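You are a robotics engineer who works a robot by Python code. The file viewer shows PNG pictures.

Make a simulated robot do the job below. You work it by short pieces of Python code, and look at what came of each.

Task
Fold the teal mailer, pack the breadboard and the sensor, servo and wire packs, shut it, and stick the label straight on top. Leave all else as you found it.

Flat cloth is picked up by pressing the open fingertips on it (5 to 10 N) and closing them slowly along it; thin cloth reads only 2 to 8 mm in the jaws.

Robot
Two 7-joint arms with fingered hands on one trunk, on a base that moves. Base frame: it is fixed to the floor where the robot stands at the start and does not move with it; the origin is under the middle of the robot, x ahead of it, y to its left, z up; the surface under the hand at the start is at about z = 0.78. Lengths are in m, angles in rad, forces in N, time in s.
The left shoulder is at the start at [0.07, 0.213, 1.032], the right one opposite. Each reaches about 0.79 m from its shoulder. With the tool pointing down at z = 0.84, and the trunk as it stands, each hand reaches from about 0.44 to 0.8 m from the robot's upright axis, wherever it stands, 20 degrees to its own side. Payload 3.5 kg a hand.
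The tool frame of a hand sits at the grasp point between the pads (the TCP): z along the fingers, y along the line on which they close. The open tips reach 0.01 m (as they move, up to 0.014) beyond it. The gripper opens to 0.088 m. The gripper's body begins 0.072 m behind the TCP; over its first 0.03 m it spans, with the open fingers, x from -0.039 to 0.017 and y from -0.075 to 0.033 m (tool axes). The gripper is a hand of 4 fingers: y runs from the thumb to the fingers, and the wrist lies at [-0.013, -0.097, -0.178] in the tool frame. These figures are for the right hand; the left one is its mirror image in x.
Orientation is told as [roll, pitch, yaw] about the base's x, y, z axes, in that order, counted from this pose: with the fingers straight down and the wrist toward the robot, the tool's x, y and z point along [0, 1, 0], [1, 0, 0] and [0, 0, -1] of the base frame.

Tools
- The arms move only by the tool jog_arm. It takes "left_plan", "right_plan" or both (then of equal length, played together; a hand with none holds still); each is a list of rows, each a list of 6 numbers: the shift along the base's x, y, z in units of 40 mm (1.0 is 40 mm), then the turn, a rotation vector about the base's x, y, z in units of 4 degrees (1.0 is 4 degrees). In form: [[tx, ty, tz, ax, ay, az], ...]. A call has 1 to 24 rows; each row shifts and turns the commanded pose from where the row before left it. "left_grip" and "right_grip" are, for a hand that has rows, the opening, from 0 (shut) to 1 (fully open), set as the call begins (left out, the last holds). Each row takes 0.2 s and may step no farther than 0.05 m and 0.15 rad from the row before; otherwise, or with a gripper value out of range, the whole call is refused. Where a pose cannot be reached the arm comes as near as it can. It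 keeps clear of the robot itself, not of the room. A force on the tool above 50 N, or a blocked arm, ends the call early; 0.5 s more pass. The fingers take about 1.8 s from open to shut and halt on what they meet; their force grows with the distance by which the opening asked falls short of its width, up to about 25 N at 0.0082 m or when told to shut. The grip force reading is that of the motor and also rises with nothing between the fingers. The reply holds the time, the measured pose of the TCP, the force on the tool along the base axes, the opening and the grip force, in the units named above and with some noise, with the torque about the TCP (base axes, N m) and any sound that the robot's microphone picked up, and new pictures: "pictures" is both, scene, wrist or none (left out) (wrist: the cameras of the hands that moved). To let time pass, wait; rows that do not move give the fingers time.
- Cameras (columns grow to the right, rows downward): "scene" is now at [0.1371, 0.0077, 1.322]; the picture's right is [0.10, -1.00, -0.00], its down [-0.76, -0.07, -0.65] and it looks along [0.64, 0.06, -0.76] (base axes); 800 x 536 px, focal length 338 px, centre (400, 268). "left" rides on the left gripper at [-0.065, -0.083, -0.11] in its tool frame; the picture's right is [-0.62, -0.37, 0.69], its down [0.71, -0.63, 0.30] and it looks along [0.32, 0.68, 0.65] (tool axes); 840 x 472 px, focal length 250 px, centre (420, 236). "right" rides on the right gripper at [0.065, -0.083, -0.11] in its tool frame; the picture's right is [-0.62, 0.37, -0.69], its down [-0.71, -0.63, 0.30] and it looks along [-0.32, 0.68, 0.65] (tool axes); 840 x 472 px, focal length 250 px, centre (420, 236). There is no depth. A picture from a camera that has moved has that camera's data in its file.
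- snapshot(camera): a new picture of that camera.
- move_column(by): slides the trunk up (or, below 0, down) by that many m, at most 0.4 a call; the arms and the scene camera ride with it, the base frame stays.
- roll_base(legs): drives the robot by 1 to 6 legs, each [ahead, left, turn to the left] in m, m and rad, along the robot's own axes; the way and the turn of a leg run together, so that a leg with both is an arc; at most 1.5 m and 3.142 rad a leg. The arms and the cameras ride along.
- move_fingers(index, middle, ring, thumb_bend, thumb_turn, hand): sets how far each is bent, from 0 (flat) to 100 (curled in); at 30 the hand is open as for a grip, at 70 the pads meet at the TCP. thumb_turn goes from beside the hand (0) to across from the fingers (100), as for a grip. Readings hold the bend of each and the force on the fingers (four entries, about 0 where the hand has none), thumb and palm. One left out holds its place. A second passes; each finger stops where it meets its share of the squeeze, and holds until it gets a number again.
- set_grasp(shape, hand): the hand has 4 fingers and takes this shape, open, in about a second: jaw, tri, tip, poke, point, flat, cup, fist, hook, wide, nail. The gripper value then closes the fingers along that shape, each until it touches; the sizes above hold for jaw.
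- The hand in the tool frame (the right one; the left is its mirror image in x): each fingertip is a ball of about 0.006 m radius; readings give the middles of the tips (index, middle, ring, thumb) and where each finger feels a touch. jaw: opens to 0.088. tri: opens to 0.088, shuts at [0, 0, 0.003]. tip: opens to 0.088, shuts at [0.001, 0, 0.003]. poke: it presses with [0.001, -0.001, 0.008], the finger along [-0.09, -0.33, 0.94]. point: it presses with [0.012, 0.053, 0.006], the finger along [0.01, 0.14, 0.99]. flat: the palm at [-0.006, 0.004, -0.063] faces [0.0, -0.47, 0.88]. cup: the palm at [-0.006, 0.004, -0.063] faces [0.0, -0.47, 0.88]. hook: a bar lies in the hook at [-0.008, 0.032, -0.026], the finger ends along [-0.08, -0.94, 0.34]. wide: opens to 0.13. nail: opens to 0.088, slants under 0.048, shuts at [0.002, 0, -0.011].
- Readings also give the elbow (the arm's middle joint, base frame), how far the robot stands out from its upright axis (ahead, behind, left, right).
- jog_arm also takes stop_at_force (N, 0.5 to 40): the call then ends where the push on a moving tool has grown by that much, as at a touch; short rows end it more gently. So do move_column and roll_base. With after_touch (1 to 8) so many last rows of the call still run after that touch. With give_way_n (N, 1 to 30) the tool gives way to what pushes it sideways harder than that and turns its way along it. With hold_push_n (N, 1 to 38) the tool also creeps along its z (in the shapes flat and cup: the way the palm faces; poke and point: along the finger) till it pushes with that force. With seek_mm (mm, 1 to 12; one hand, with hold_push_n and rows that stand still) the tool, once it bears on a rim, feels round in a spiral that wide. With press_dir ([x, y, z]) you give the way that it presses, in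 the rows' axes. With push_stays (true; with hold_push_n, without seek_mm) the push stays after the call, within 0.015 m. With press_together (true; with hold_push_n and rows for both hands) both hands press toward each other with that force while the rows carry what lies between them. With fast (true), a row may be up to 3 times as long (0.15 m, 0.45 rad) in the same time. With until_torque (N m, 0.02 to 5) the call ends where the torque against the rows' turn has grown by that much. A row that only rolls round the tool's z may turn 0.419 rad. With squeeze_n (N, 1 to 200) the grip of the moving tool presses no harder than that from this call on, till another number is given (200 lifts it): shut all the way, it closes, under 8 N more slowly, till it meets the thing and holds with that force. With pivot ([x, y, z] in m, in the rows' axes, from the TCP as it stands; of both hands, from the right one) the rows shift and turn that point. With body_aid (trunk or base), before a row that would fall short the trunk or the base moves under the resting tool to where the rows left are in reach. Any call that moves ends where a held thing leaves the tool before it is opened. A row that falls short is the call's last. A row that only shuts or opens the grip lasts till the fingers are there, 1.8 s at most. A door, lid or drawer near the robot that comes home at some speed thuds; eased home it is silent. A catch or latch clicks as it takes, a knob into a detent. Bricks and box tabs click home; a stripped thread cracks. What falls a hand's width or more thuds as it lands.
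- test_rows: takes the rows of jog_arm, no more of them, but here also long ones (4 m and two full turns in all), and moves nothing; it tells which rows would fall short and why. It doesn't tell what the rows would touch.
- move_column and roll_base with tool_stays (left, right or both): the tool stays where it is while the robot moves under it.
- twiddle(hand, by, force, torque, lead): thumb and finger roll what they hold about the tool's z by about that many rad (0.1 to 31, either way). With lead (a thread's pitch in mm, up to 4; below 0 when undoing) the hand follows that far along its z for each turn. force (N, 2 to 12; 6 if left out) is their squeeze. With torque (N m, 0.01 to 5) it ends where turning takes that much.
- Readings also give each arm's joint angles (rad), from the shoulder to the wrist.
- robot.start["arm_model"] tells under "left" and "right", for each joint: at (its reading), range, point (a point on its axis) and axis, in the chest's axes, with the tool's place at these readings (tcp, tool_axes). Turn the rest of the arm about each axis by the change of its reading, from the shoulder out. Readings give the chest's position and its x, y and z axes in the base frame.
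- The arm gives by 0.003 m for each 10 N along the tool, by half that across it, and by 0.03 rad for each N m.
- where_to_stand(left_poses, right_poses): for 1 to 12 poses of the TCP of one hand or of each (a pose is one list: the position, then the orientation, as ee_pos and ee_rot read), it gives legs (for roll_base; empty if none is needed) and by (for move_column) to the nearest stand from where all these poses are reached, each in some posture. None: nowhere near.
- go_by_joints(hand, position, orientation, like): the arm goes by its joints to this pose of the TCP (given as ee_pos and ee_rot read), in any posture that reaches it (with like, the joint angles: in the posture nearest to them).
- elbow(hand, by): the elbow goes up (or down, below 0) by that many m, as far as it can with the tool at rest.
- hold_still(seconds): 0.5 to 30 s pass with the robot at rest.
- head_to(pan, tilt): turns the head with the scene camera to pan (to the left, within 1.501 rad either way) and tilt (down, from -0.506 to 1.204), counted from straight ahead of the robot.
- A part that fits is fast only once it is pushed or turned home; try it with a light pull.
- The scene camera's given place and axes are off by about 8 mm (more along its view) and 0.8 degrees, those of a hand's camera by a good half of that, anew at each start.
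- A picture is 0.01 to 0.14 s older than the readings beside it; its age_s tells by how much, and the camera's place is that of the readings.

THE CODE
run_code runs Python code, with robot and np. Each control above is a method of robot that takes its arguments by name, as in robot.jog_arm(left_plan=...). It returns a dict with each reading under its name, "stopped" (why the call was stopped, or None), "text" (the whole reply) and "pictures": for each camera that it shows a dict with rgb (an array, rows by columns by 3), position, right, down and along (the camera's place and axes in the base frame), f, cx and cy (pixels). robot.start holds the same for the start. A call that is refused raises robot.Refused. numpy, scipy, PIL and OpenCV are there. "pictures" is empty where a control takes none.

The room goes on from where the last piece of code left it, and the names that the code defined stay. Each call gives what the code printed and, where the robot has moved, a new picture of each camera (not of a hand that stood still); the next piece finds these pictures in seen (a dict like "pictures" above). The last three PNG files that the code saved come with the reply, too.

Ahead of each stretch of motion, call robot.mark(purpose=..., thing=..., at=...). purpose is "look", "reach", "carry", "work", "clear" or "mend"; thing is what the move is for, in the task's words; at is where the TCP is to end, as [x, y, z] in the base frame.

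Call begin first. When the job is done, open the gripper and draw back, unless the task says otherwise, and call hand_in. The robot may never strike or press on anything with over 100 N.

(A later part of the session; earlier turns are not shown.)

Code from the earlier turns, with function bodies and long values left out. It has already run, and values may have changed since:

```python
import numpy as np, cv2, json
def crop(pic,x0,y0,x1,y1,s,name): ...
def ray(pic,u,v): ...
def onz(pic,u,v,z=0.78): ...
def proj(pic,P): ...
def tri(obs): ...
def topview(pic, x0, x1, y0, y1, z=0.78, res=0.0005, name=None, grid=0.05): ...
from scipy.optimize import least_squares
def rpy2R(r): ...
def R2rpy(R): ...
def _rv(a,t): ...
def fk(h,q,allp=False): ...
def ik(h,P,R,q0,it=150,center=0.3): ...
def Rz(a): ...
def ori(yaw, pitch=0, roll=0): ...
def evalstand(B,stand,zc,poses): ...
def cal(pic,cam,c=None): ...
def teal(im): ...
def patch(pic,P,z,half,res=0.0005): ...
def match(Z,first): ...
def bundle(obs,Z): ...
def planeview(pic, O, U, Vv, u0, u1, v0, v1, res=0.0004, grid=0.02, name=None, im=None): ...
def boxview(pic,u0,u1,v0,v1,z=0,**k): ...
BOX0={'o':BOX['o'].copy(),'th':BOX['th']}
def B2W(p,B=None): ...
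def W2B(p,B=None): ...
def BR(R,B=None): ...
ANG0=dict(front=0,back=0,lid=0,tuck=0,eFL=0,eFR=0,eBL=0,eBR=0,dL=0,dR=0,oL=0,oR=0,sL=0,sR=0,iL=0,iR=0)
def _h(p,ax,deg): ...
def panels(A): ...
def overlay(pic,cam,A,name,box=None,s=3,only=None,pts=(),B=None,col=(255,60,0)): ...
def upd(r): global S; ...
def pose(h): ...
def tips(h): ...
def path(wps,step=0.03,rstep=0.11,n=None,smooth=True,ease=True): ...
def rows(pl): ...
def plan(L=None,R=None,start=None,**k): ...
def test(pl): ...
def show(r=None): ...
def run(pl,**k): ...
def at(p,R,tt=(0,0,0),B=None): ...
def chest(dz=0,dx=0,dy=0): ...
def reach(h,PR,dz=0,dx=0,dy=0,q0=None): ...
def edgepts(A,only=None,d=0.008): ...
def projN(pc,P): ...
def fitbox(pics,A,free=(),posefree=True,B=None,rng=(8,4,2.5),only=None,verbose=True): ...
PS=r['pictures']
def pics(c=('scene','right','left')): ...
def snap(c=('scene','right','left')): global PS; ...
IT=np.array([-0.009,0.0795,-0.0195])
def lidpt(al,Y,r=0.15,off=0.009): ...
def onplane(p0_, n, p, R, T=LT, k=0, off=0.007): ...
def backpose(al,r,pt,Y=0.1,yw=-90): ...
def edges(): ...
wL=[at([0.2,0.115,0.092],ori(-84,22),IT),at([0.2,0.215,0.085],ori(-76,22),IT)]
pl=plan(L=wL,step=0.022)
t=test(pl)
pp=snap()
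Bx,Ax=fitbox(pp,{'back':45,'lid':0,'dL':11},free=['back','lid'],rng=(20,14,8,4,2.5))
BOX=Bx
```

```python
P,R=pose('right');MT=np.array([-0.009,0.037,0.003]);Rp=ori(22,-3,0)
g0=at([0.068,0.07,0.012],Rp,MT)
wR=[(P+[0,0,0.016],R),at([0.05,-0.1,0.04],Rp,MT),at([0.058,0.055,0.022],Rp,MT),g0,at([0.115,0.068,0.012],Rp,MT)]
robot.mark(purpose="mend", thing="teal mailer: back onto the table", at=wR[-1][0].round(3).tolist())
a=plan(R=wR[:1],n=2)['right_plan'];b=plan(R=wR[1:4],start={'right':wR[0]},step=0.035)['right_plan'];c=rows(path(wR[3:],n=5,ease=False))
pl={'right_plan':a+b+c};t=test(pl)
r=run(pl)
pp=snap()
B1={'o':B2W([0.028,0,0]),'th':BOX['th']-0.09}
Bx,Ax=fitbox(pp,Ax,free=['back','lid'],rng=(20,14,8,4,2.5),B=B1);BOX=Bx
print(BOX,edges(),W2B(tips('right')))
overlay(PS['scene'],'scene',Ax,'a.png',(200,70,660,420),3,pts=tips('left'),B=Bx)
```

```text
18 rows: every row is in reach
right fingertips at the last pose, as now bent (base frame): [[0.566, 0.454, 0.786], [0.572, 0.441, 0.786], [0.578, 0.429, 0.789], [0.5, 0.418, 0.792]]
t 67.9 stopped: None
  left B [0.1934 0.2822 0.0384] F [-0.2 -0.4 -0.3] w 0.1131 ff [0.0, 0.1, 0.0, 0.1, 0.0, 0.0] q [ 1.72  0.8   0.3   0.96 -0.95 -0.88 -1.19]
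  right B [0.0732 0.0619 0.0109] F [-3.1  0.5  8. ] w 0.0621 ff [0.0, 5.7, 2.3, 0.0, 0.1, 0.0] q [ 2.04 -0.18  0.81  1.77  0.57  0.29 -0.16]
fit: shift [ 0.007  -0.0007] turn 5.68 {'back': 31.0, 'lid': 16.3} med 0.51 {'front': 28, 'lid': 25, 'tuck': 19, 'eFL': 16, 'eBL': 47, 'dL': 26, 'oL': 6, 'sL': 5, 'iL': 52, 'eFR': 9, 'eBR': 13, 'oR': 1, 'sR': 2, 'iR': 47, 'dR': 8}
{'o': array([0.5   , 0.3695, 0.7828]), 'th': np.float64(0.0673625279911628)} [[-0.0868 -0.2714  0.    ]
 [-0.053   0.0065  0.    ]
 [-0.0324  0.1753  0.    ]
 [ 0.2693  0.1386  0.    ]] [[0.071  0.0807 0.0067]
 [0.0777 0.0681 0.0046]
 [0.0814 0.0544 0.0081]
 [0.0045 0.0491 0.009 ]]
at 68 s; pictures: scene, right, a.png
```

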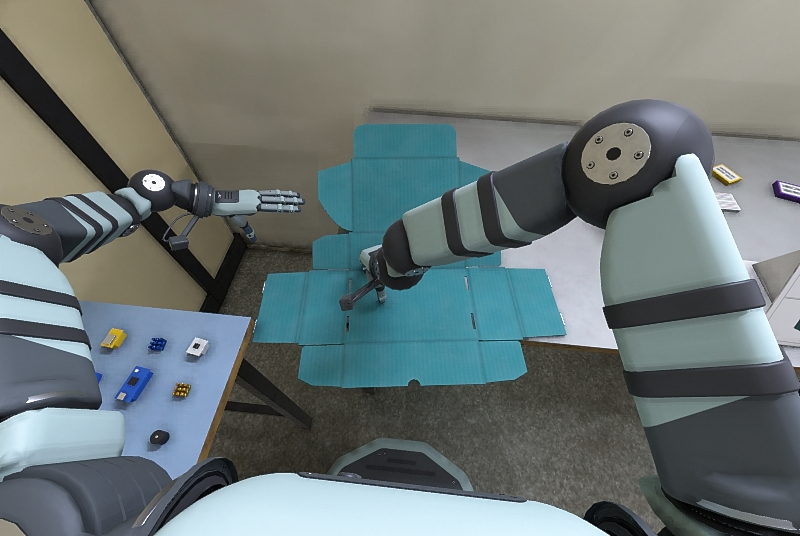

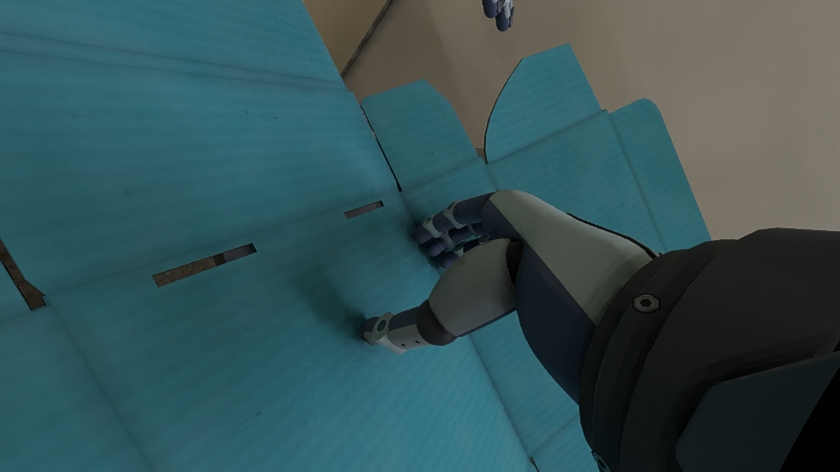

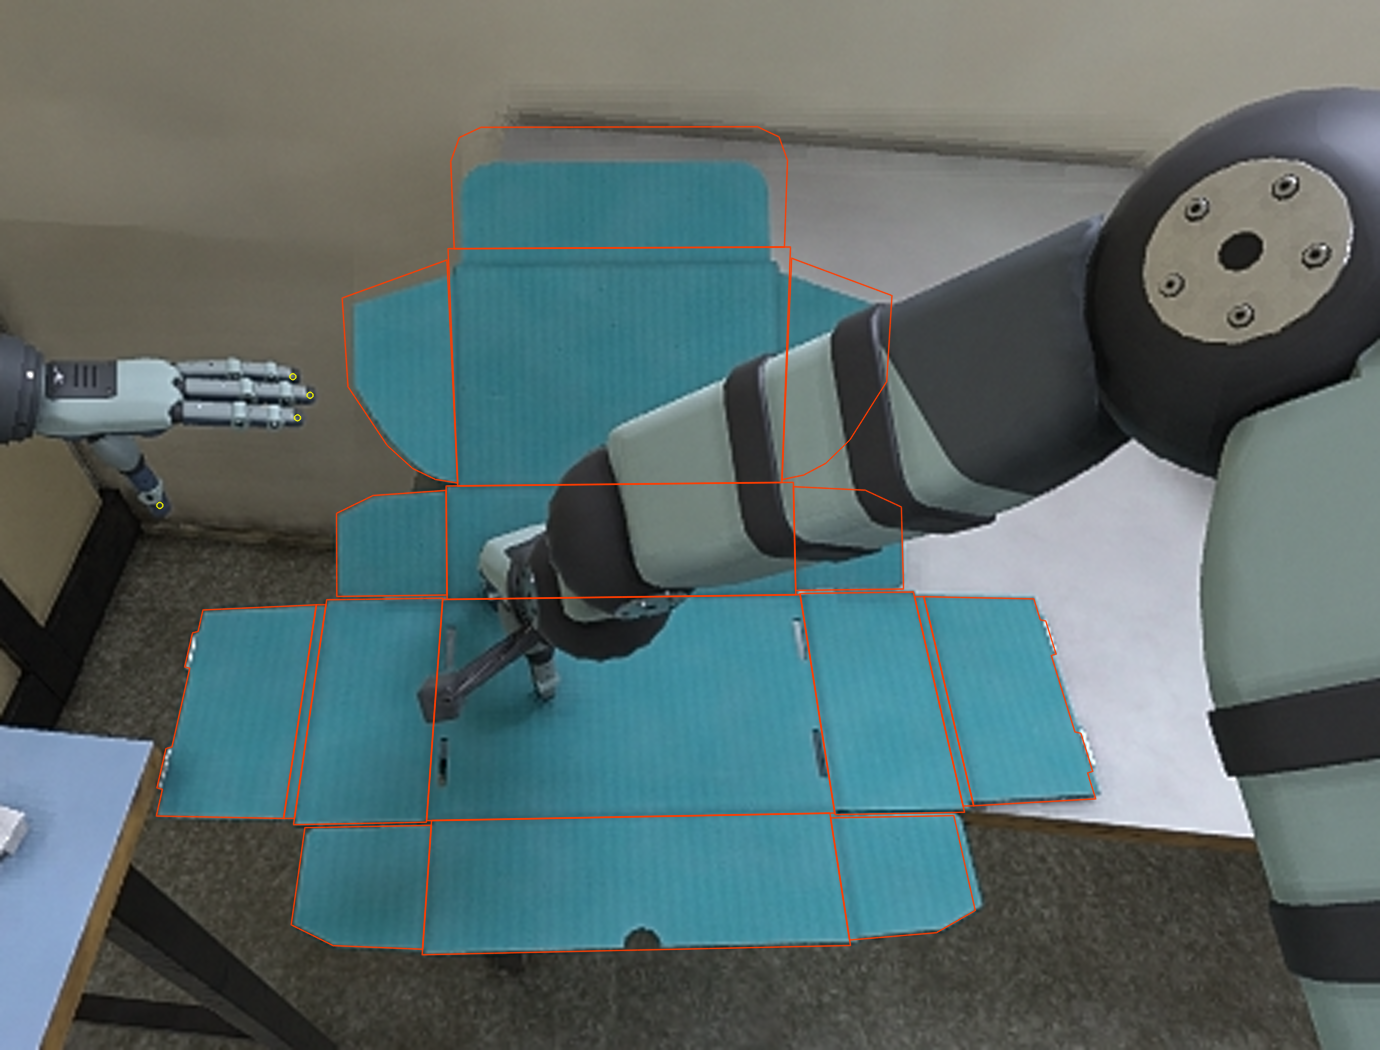

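```python
P,R=pose('right')
w=[(P,R),(P+[0,0,0.007],R)]
g=(P+[0,0,0.007]+Rz(BOX['th']-0.06)@np.array([0.046,0,0]),Rz(-0.1)@R)
robot.mark(purpose="mend", thing="teal mailer: back onto the table", at=g[0].round(3).tolist())
pl={'right_plan':rows(w)+rows(path([w[1],g],n=6))}
r=run(pl)
pp=snap()
B1={'o':B2W([0.03,0,0]),'th':BOX['th']-0.1}
best=fitbox(pp,{'back':38,'lid':1,'dL':11},free=['back'],rng=(24,14,8,4,2.5),B=B1)
Bx,Ax=fitbox(pp,best[1],free=['back','lid'],rng=(4,2.5),B=best[0]);BOX=Bx
print(BOX,edges(),W2B(tips('right')),W2B([0.442,0.6487,0.817]))
overlay(PS['scene'],'scene',Ax,'a.png',(200,70,660,420),3,pts=tips('left'),B=Bx)
```

```text
t 69.7 stopped: None
  left B [0.1611 0.2817 0.0381] F [-0.9 -0.6 -0.2] w 0.1131 ff [0.0, 0.0, 0.1, 0.1, 0.0, 0.1] q [ 1.72  0.81  0.3   0.97 -0.95 -0.88 -1.19]
  right B [0.0835 0.0612 0.0153] F [-0.8 -0.   2. ] w 0.0606 ff [0.0, 0.0, 1.5, 0.0, 0.2, 0.0] q [ 2.   -0.21  0.78  1.57  0.6   0.16 -0.15]
fit: shift [-0.0029  0.0105] turn -4.45 {'back': 25.7} med 0.79 {'base': 2, 'back': 2, 'lid': 17, 'tuck': 74, 'eFL': 12, 'eBL': 47, 'dL': 59, 'oL': 5, 'sL': 4, 'iL': 43, 'eFR': 4, 'eBR': 22, 'dR': 26, 'oR': 4, 'sR': 4, 'iR': 42}
fit: shift [-0.0001  0.0003] turn -0.06 {'back': 26.2, 'lid': 0.3} med 0.68 {'base': 2, 'back': 2, 'lid': 16, 'tuck': 75, 'eFL': 7, 'eBL': 46, 'dL': 58, 'oL': 6, 'sL': 5, 'iL': 41, 'eFR': 4, 'eBR': 23, 'dR': 26, 'oR': 4, 'sR': 4, 'iR': 34}
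{'o': array([0.5273, 0.3824, 0.7828]), 'th': np.float64(-0.11129910959855482)} [[-0.0628 -0.2984  0.    ]
 [-0.079  -0.0189  0.    ]
 [-0.0887  0.1508  0.    ]
 [ 0.2147  0.1684  0.    ]] [[0.0761 0.0795 0.0106]
 [0.0827 0.066  0.0108]
 [0.0875 0.0543 0.0134]
 [0.0124 0.0427 0.0139]] [-0.1144  0.2552  0.0342]
at 70 s; pictures: scene, right, a.png
```

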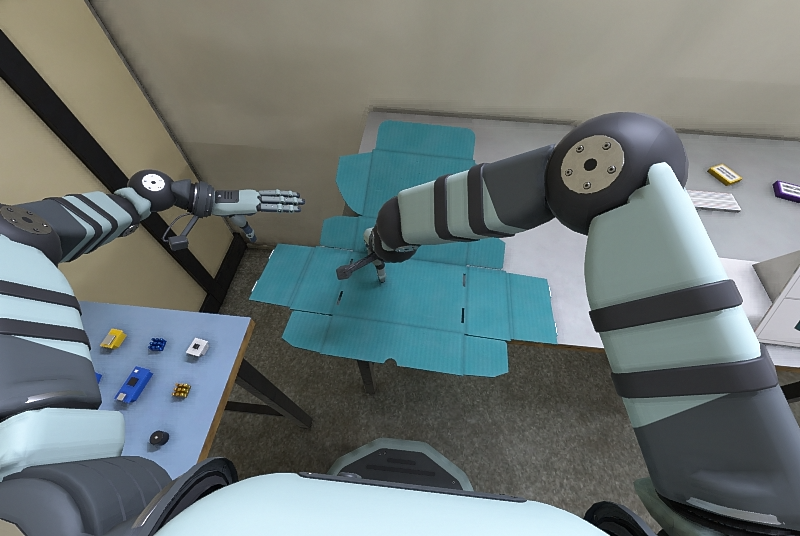

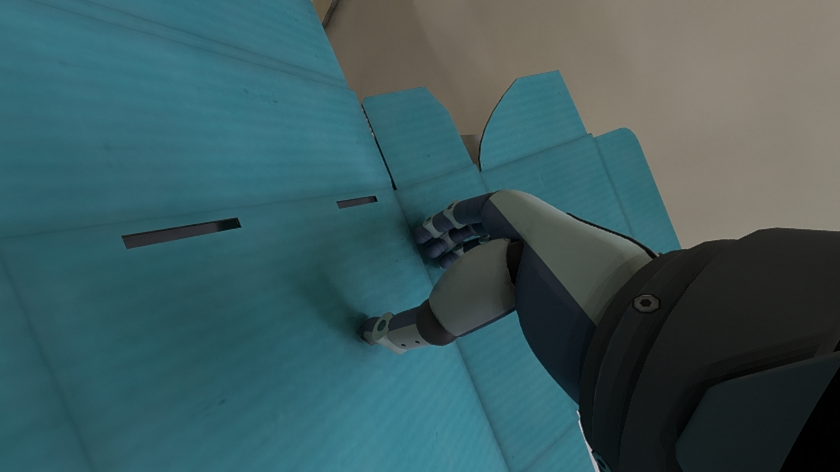

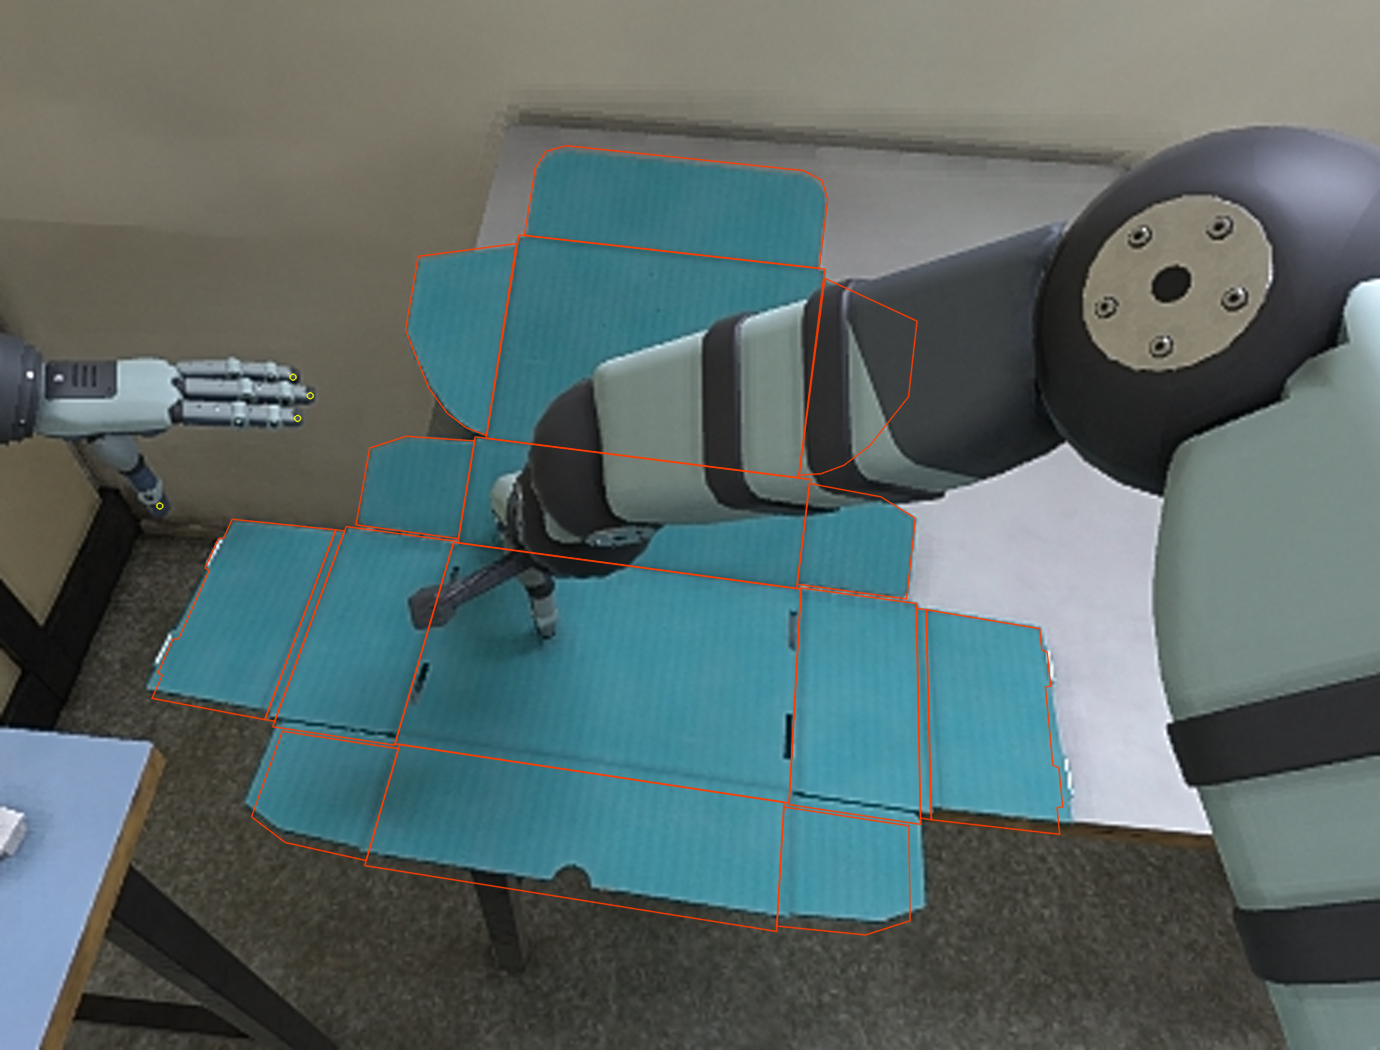

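```python
P,R=pose('right');Rh=ori(32,2,0)
gR=at([0.006,-0.243,0.014],Rh)
wR=[(P+Rz(BOX['th'])@np.array([-0.012,-0.01,0.022]),R),at([0.01,-0.2,0.05],Rh),at([0.006,-0.243,0.03],Rh),gR]
robot.mark(purpose="reach", thing="teal mailer: hold the side panel", at=gR[0].round(3).tolist())
pl=plan(R=wR,step=0.035);t=test(pl)
r=run(pl,right_grip=1.0)
r=run({'right_plan':[[0,0,-0.12,0,0,0]]+[[0]*6]*4},hold_push_n=24,press_dir=[0,0,-1],push_stays=True)
pp=snap()
Bx,Ax=fitbox(pp,{'back':40,'lid':1,'dL':11},free=['back'],rng=(14,8,4,2.5))
Bx,Ax=fitbox(pp,Ax,free=['back','lid'],rng=(4,2.5),B=Bx);BOX=Bx
print(BOX,edges(),W2B(tips('right')),W2B(tips('left')))
overlay(PS['scene'],'scene',Ax,'a.png',(200,70,660,420),3,pts=tips('left'),B=Bx)
```

```text
11 rows: every row is in reach
right fingertips at the last pose, as now bent (base frame): [[0.539, 0.159, 0.795], [0.544, 0.146, 0.795], [0.55, 0.133, 0.798], [0.474, 0.122, 0.792]]
t 72.5 stopped: None
  left B [0.0822 0.2895 0.039 ] F [ 0.3  0.3 -1. ] w 0.1131 ff [0.0, 0.0, 0.0, 0.0, 0.0, 0.0] q [ 1.72  0.81  0.3   0.97 -0.95 -0.88 -1.19]
  right B [ 0.007  -0.2438  0.0153] F [-0.3 -0.7 -0.4] w 0.0836 ff [0.0, 0.0, 0.0, 0.0, 0.1, 0.0] q [ 2.26  0.83  0.28  2.19  0.12  0.34 -1.12]
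t 74.0 stopped: None left_mean force: [0.23, -0.11, -0.08] right_mean force: [-2.12, -2.4, 21.08]
  left B [0.0815 0.2876 0.0388] F [-0.5 -0.4  0.1] w 0.1131 ff [0.0, 0.1, 0.1, 0.0, 0.0, 0.1] q [ 1.71  0.81  0.31  0.96 -0.95 -0.89 -1.19]
  right B [ 0.0096 -0.2419  0.0063] F [-2.5 -3.6 26.9] w 0.0818 ff [0.0, 12.1, 0.0, 0.0, 14.1, 0.0] q [ 2.21  0.82  0.3   2.17  0.09  0.37 -1.14]
fit: shift [-0.0004 -0.0029] turn -0.31 {'back': 40.1} med 1.0 {'front': 28, 'lid': 24, 'tuck': 20, 'eFL': 21, 'eBL': 20, 'dL': 16, 'oL': 2, 'sL': 3, 'iL': 57, 'eFR': 21, 'eBR': 20, 'dR': 13, 'oR': 7, 'sR': 6, 'iR': 41, 'back': 3}
fit: shift [-0.     -0.0001] turn -0.01 {'back': 39.1, 'lid': 2.5} med 1.0 {'front': 28, 'lid': 25, 'tuck': 20, 'eFL': 21, 'eBL': 21, 'dL': 17, 'oL': 2, 'sL': 3, 'iL': 58, 'eFR': 21, 'eBR': 20, 'dR': 15, 'oR': 8, 'sR': 6, 'iR': 40, 'back': 3}
{'o': array([0.5266, 0.3794, 0.7828]), 'th': np.float64(-0.11684955759628059)} [[-0.0607 -0.2957  0.    ]
 [-0.0784 -0.0163  0.    ]
 [-0.0892  0.1534  0.    ]
 [ 0.2142  0.1726  0.    ]] [[ 0.0496 -0.2089  0.0066]
 [ 0.0562 -0.2202  0.0053]
 [ 0.067  -0.2314  0.0087]
 [-0.0334 -0.2672  0.0025]] [[0.0987 0.2248 0.0867]
 [0.1203 0.2235 0.0861]
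 [0.1337 0.2396 0.0875]
 [0.0597 0.3281 0.0205]]
at 74 s; pictures: scene, right, a.png
```

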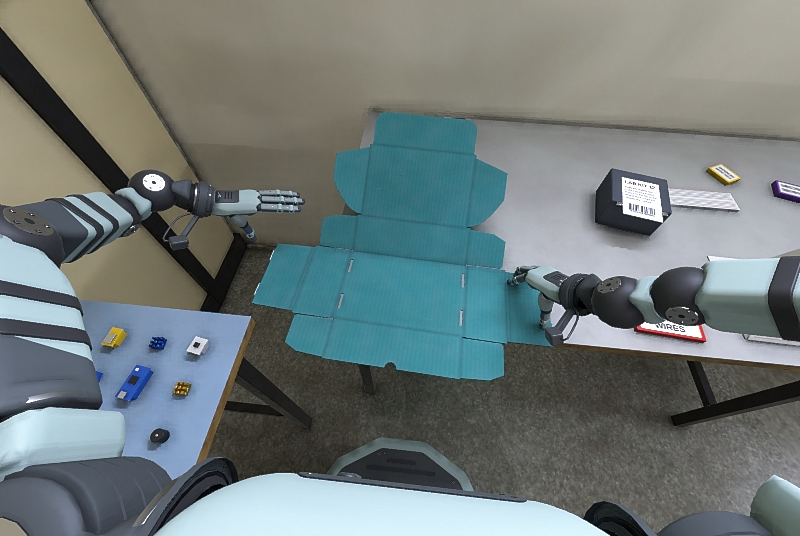

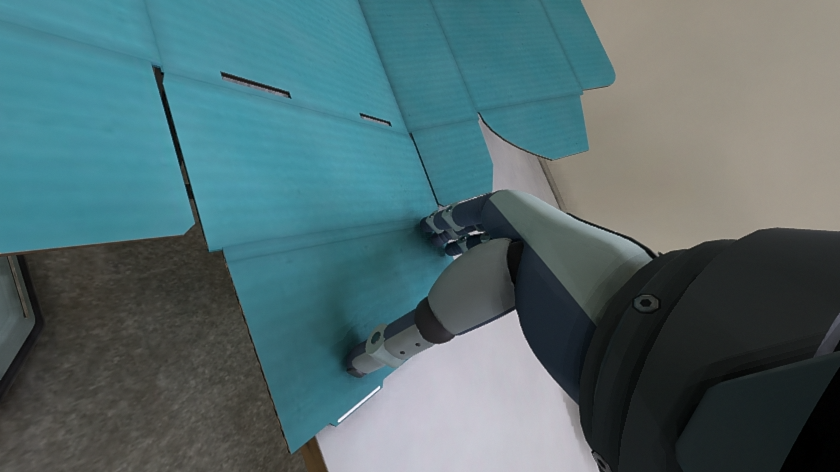

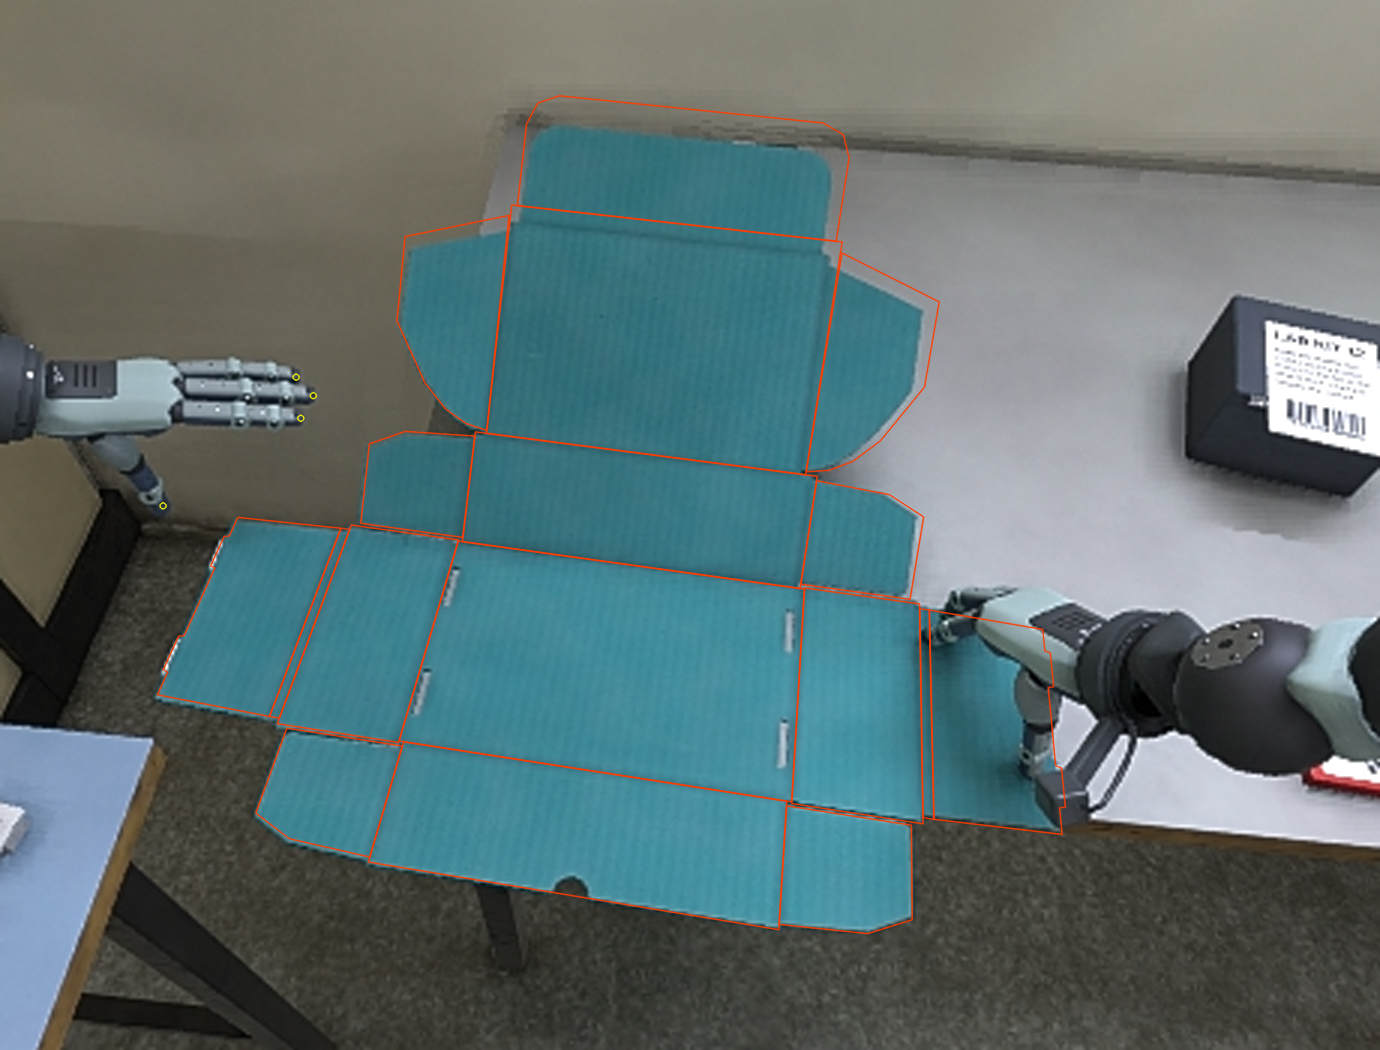

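```python
Bx,Ax=fitbox(pp,{'back':34,'lid':0,'dL':11},free=['back','lid'],rng=(8,4,2.5));BOX=Bx
wA=[at([0.16,0.225,0.065],ori(-58,22),IT),at([0.205,0.195,0.047],ori(-55,22),IT),at([0.213,0.12,0.05],ori(-60,24),IT)]
wB=[backpose(*a) for a in [(36,.148,24,.108,-68),(50,.15,22,.1,-78),(65,.15,18,.1,-86),(78,.145,15),(90,.135,10),(105,.13,2),(120,.125,-6),(132,.115,-12),(143,.10,-16)]]
pl=plan(L=wA+wB,step=0.022);t=test(pl)
```

```text
fit: shift [-0.0014  0.0035] turn 0.37 {'back': 33.5, 'lid': -1.6} med 0.53 {'front': 28, 'lid': 8, 'tuck': 78, 'eFL': 17, 'eBL': 30, 'dL': 30, 'oL': 3, 'sL': 2, 'iL': 36, 'eFR': 15, 'eBR': 40, 'dR': 72, 'sR': 4, 'iR': 43, 'base': 6, 'oR': 14}
22 rows: every row is in reach
left fingertips at the last pose, as now bent (base frame): [[0.54, 0.484, 0.848], [0.558, 0.474, 0.842], [0.578, 0.477, 0.848], [0.56, 0.609, 0.862]]
at 74 s; pictures: scene
```

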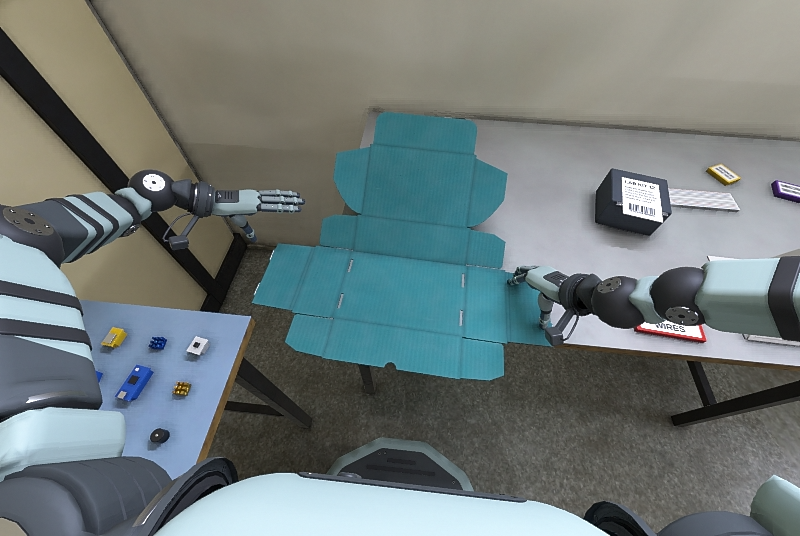

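```python
wA=[at([0.165,0.225,0.065],ori(-58,22),IT),at([0.212,0.195,0.05],ori(-56,22),IT),at([0.218,0.122,0.056],ori(-62,24),IT)]
pl=plan(L=wA+wB,step=0.022);t=test(pl)
if 'every row' in t['text']:
    robot.mark(purpose="work", thing="teal mailer: back wall", at=wB[-1][0].round(3).tolist())
    r=run(pl)
    for i in range(3):
        r=upd(robot.hold_still(seconds=1.0));print(r['time_s'],r['left_finger forces'],r['left_mean force'])
    pp=snap()
    Bx,Ax=fitbox(pp,{'back':141,'lid':8,'dL':11},free=['back','lid'],rng=(14,8,4,2.5))
    print(W2B(tips('left'),Bx))
    overlay(PS['scene'],'scene',Ax,'a.png',(200,120,660,480),3,pts=tips('left'),B=Bx)
    overlay(PS['right'],'right',Ax,'b.png',None,1.6,pts=tips('left'),B=Bx)
```

```text
22 rows: every row is in reach
left fingertips at the last pose, as now bent (base frame): [[0.54, 0.484, 0.848], [0.558, 0.474, 0.842], [0.577, 0.477, 0.848], [0.56, 0.609, 0.862]]
t 79.1 stopped: None
  left B [0.013  0.1827 0.072 ] F [0.9 1.1 4.9] w 0.1157 ff [4.7, 0.0, 0.0, 0.1, 0.0, 0.0] q [ 2.25 -0.07 -0.41  1.66 -0.88 -0.56 -1.33]
  right B [ 0.0111 -0.2419  0.0063] F [-1.1 -2.  24.9] w 0.088 ff [0.0, 9.1, 0.0, 0.0, 15.6, 0.0] q [ 2.2   0.81  0.3   2.16  0.09  0.36 -1.14]
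80.2 [3.4, 0.0, 0.1, 0.0, 0.0, 0.1] [0.87, 0.29, 4.0]
81.2 [3.0, 0.0, 0.0, 0.0, 0.0, 0.0] [0.62, -0.02, 3.58]
82.2 [3.0, 0.0, 0.1, 0.0, 0.0, 0.0] [1.03, -0.05, 3.28]
fit: shift [ 0.0003 -0.002 ] turn -0.02 {'back': 123.7, 'lid': 35.4} med 0.5 {'base': 50, 'front': 30, 'back': 126, 'lid': 49, 'eFL': 22, 'oL': 6, 'sL': 2, 'iL': 47, 'eFR': 21, 'eBR': 48, 'dR': 8, 'oR': 19, 'sR': 3, 'iR': 32, 'eBL': 20, 'dL': 5}
[[0.0027 0.0996 0.0697]
 [0.021  0.0937 0.061 ]
 [0.0398 0.1003 0.0676]
 [0.0078 0.229  0.0818]]
at 82 s; pictures: scene, left, a.png, b.png
```

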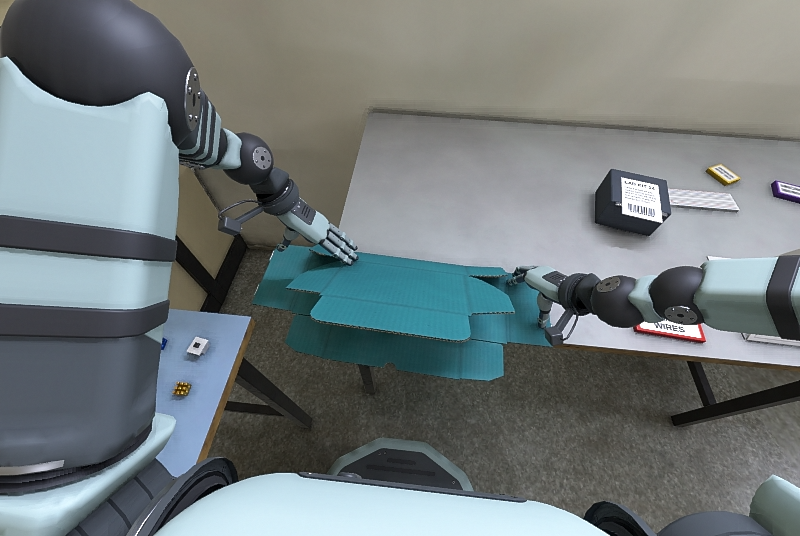

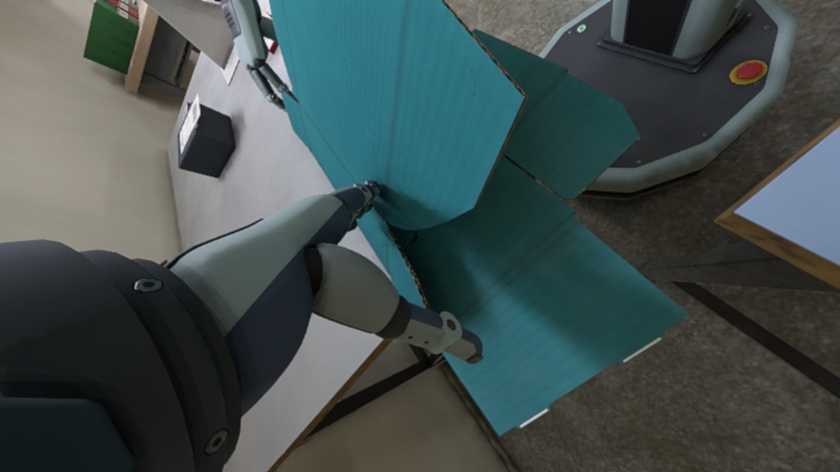

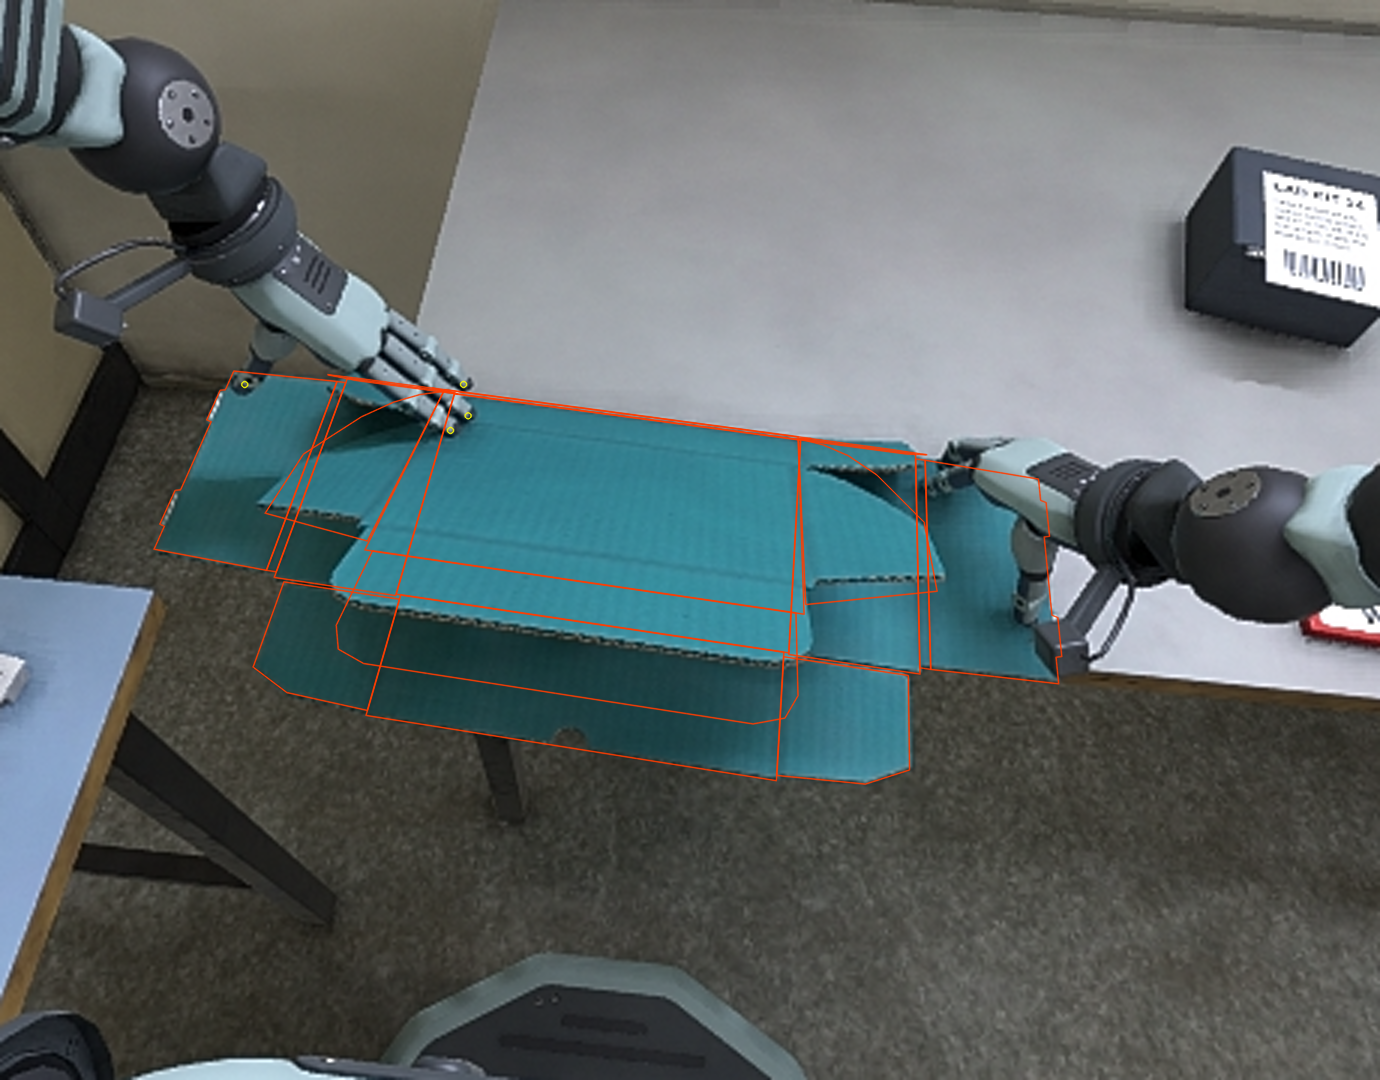

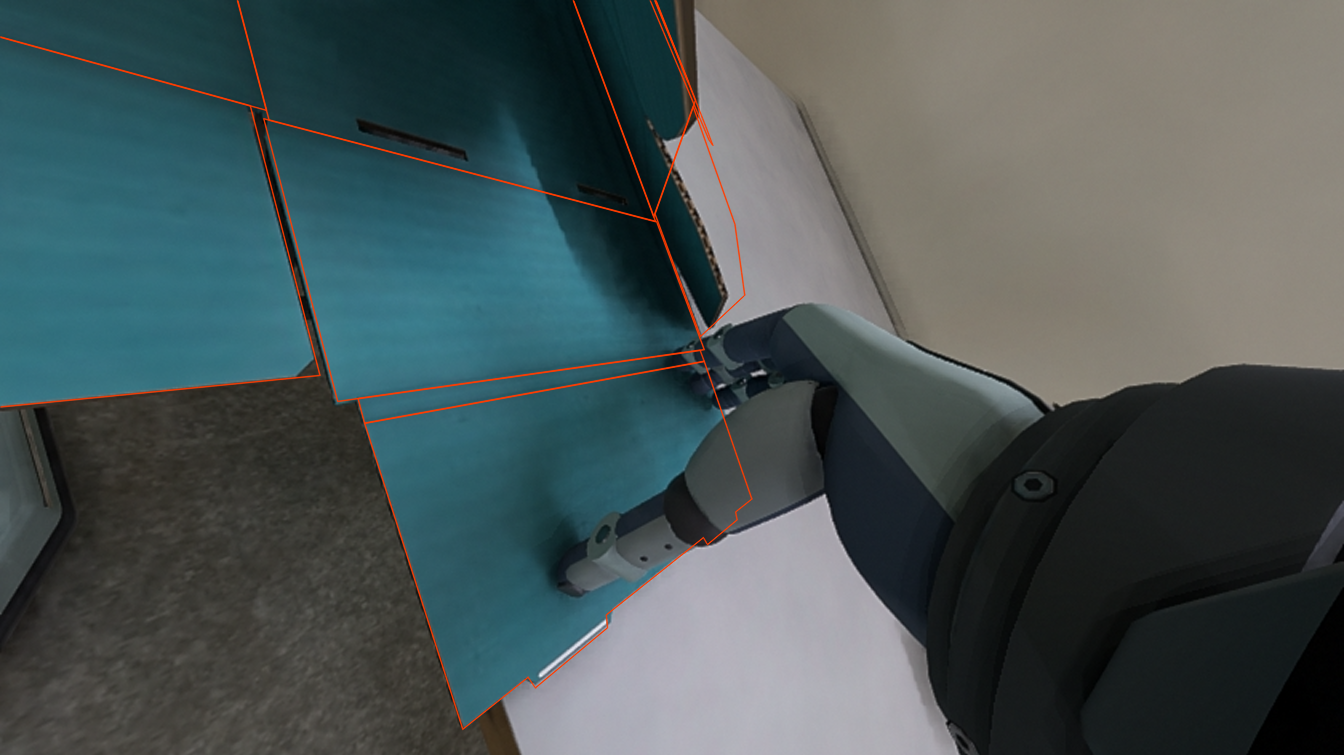

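```python
def fitpts(obs,A,free,B=None,posefree=False):
    B=B or BOX;A={**ANG0,**A}
    def mk(x):
        Ax=dict(A);Ax.update({n:x[k] for k,n in enumerate(free)})
        Bx={'o':B['o']+np.r_[x[-3],x[-2],0]*.001,'th':B['th']+np.radians(x[-1])} if posefree else B
        return Ax,Bx
    def f(x):
        Ax,Bx=mk(x);T=panels(Ax)[1]
        return np.r_[np.concatenate([proj(cal(PS[c],c),B2W((T[n]@np.r_[p,0,1])[:3],Bx))-uv for c,n,p,uv in obs]),0.01*(x[:len(free)]-[A[n] for n in free])]
    s=least_squares(f,np.r_[[A[n] for n in free],[0,0,0] if posefree else []]);Ax,Bx=mk(s.x)
    print({n:round(float(Ax[n]),1) for n in free},s.x[len(free):],s.fun[:2*len(obs)].round(1));return Bx,Ax
_,Ax=fitpts([('scene','dR',(.281,-.181),(514.3,312.7)),('scene','dL',(.281,.181),(286.7,287.7)),('scene','lid',(.312,-.112),(472.7,314.3)),('scene','lid',(.157,-.112),(468.7,275.7)),
 ('left','dL',(.281,.181),(523,96)),('left','dL',(.225,.181),(473,208)),('right','eBR',(.154,-.12),(407,76)),('right','eBR',(.139,-.195),(443,203))],{'back':141,'lid':8,'dL':11},['back','lid','dL','dR','eBR'])
overlay(PS['scene'],'scene',Ax,'a.png',(200,180,660,420),3,pts=tips('left'))
overlay(PS['right'],'right',Ax,'b.png',(250,0,600,280),3)
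```

```text
{'back': 137.5, 'lid': 3.9, 'dL': 10.7, 'dR': 5.9, 'eBR': 2.6} [] [ -0.5  -0.2  -3.1  -4.5  -2.1  -4.   -5.2  -0.2   2.8  -0.6   2.    4.4  -2.1  -6.7  -3.9 -13.5]
at 82 s; pictures: a.png, b.png
```

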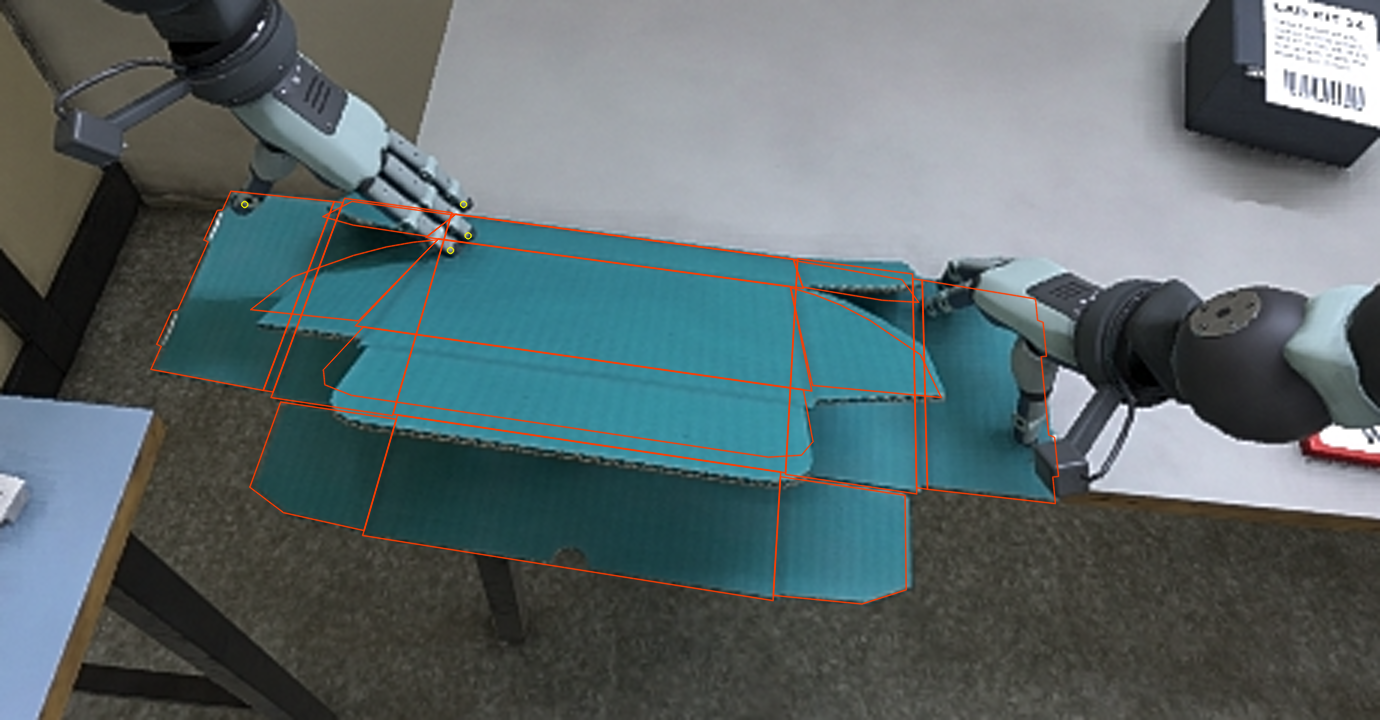

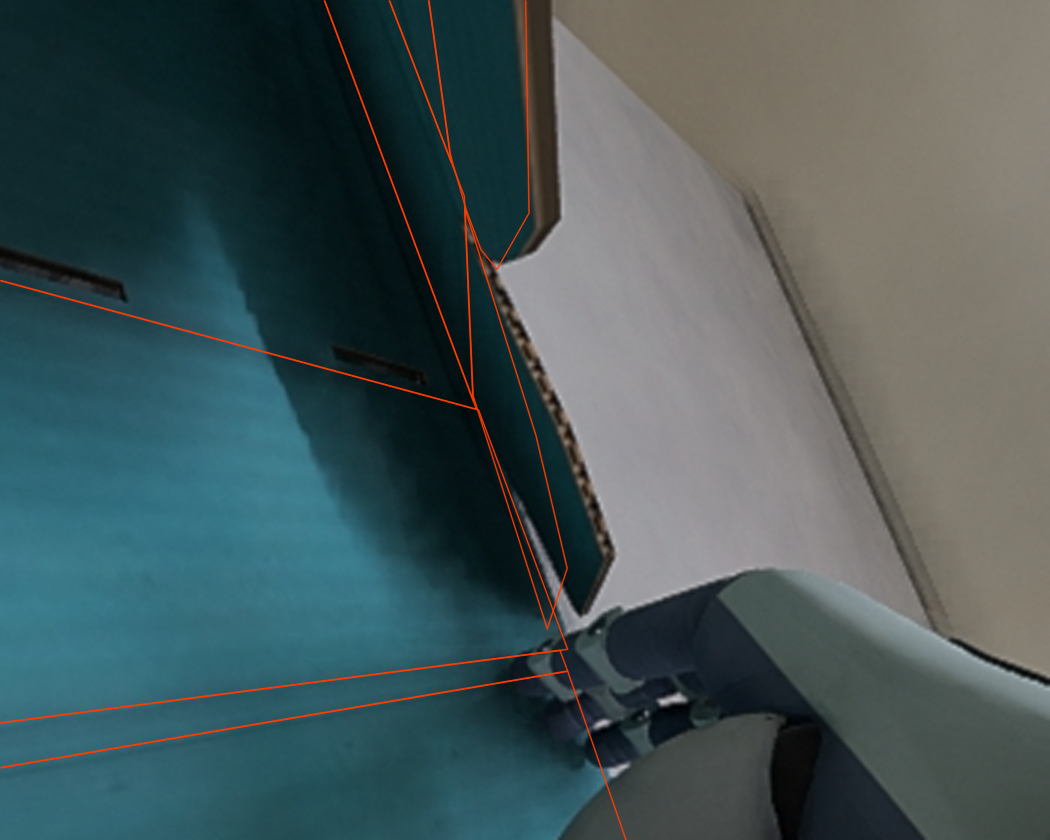

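```python
wC=[backpose(*a) for a in [(125,.105,-10),(107,.115,-2),(90,.12,4)]]
robot.mark(purpose="work", thing="teal mailer: back wall", at=wC[-1][0].round(3).tolist())
r=run(plan(L=wC,step=0.018))
for i in range(2):
    r=upd(robot.hold_still(seconds=1.0));print(r['time_s'],r['left_finger forces'],r['left_mean force'])
pp=snap()
Bx,Ax=fitbox(pp,{'back':88,'lid':4,'dL':11},free=['back','lid','eBL','eBR','dL'],rng=(14,8,4,2.5));BOX=Bx
print(W2B(tips('left'),Bx))
overlay(PS['scene'],'scene',Ax,'a.png',(200,60,660,420),3,pts=tips('left'),B=Bx)
overlay(PS['right'],'right',Ax,'b.png',None,1.6,pts=tips('left'),B=Bx)
overlay(PS['left'],'left',Ax,'c.png',None,1.6,B=Bx)
```

```text
t 84.8 stopped: None
  left B [0.0965 0.18   0.0943] F [-0.2 -0.  -0.1] w 0.1129 ff [0.1, 0.0, 0.0, 0.0, 0.0, 0.0] q [ 1.95  0.35  0.01  0.98 -1.03 -0.96 -1.07]
  right B [ 0.0095 -0.2423  0.0076] F [-2.2 -2.3 26.7] w 0.0858 ff [0.1, 6.6, 0.0, 0.0, 19.5, 0.1] q [ 2.21  0.82  0.29  2.17  0.09  0.36 -1.14]
85.8 [0.5, 0.0, 0.1, 0.1, 0.0, 0.1] [0.62, 0.0, -0.02]
86.8 [0.3, 0.0, 0.0, 0.0, 0.0, 0.1] [0.5, -0.04, -0.21]
fit: shift [-0.0002 -0.0007] turn 0.14 {'back': 89.2, 'lid': 3.6, 'eBL': -2.2, 'eBR': 1.6, 'dL': 9.1} med 0.69 {'front': 53, 'lid': 21, 'tuck': 36, 'eFL': 21, 'eBL': 21, 'dL': 28, 'oL': 4, 'sL': 3, 'iL': 36, 'eFR': 33, 'eBR': 27, 'dR': 60, 'sR': 6, 'iR': 58, 'back': 2, 'oR': 8}
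[[0.088  0.1035 0.1176]
 [0.1055 0.0925 0.1144]
 [0.1243 0.1008 0.1187]
 [0.0932 0.2273 0.0902]]
at 87 s; pictures: scene, left, a.png, b.png, c.png
```

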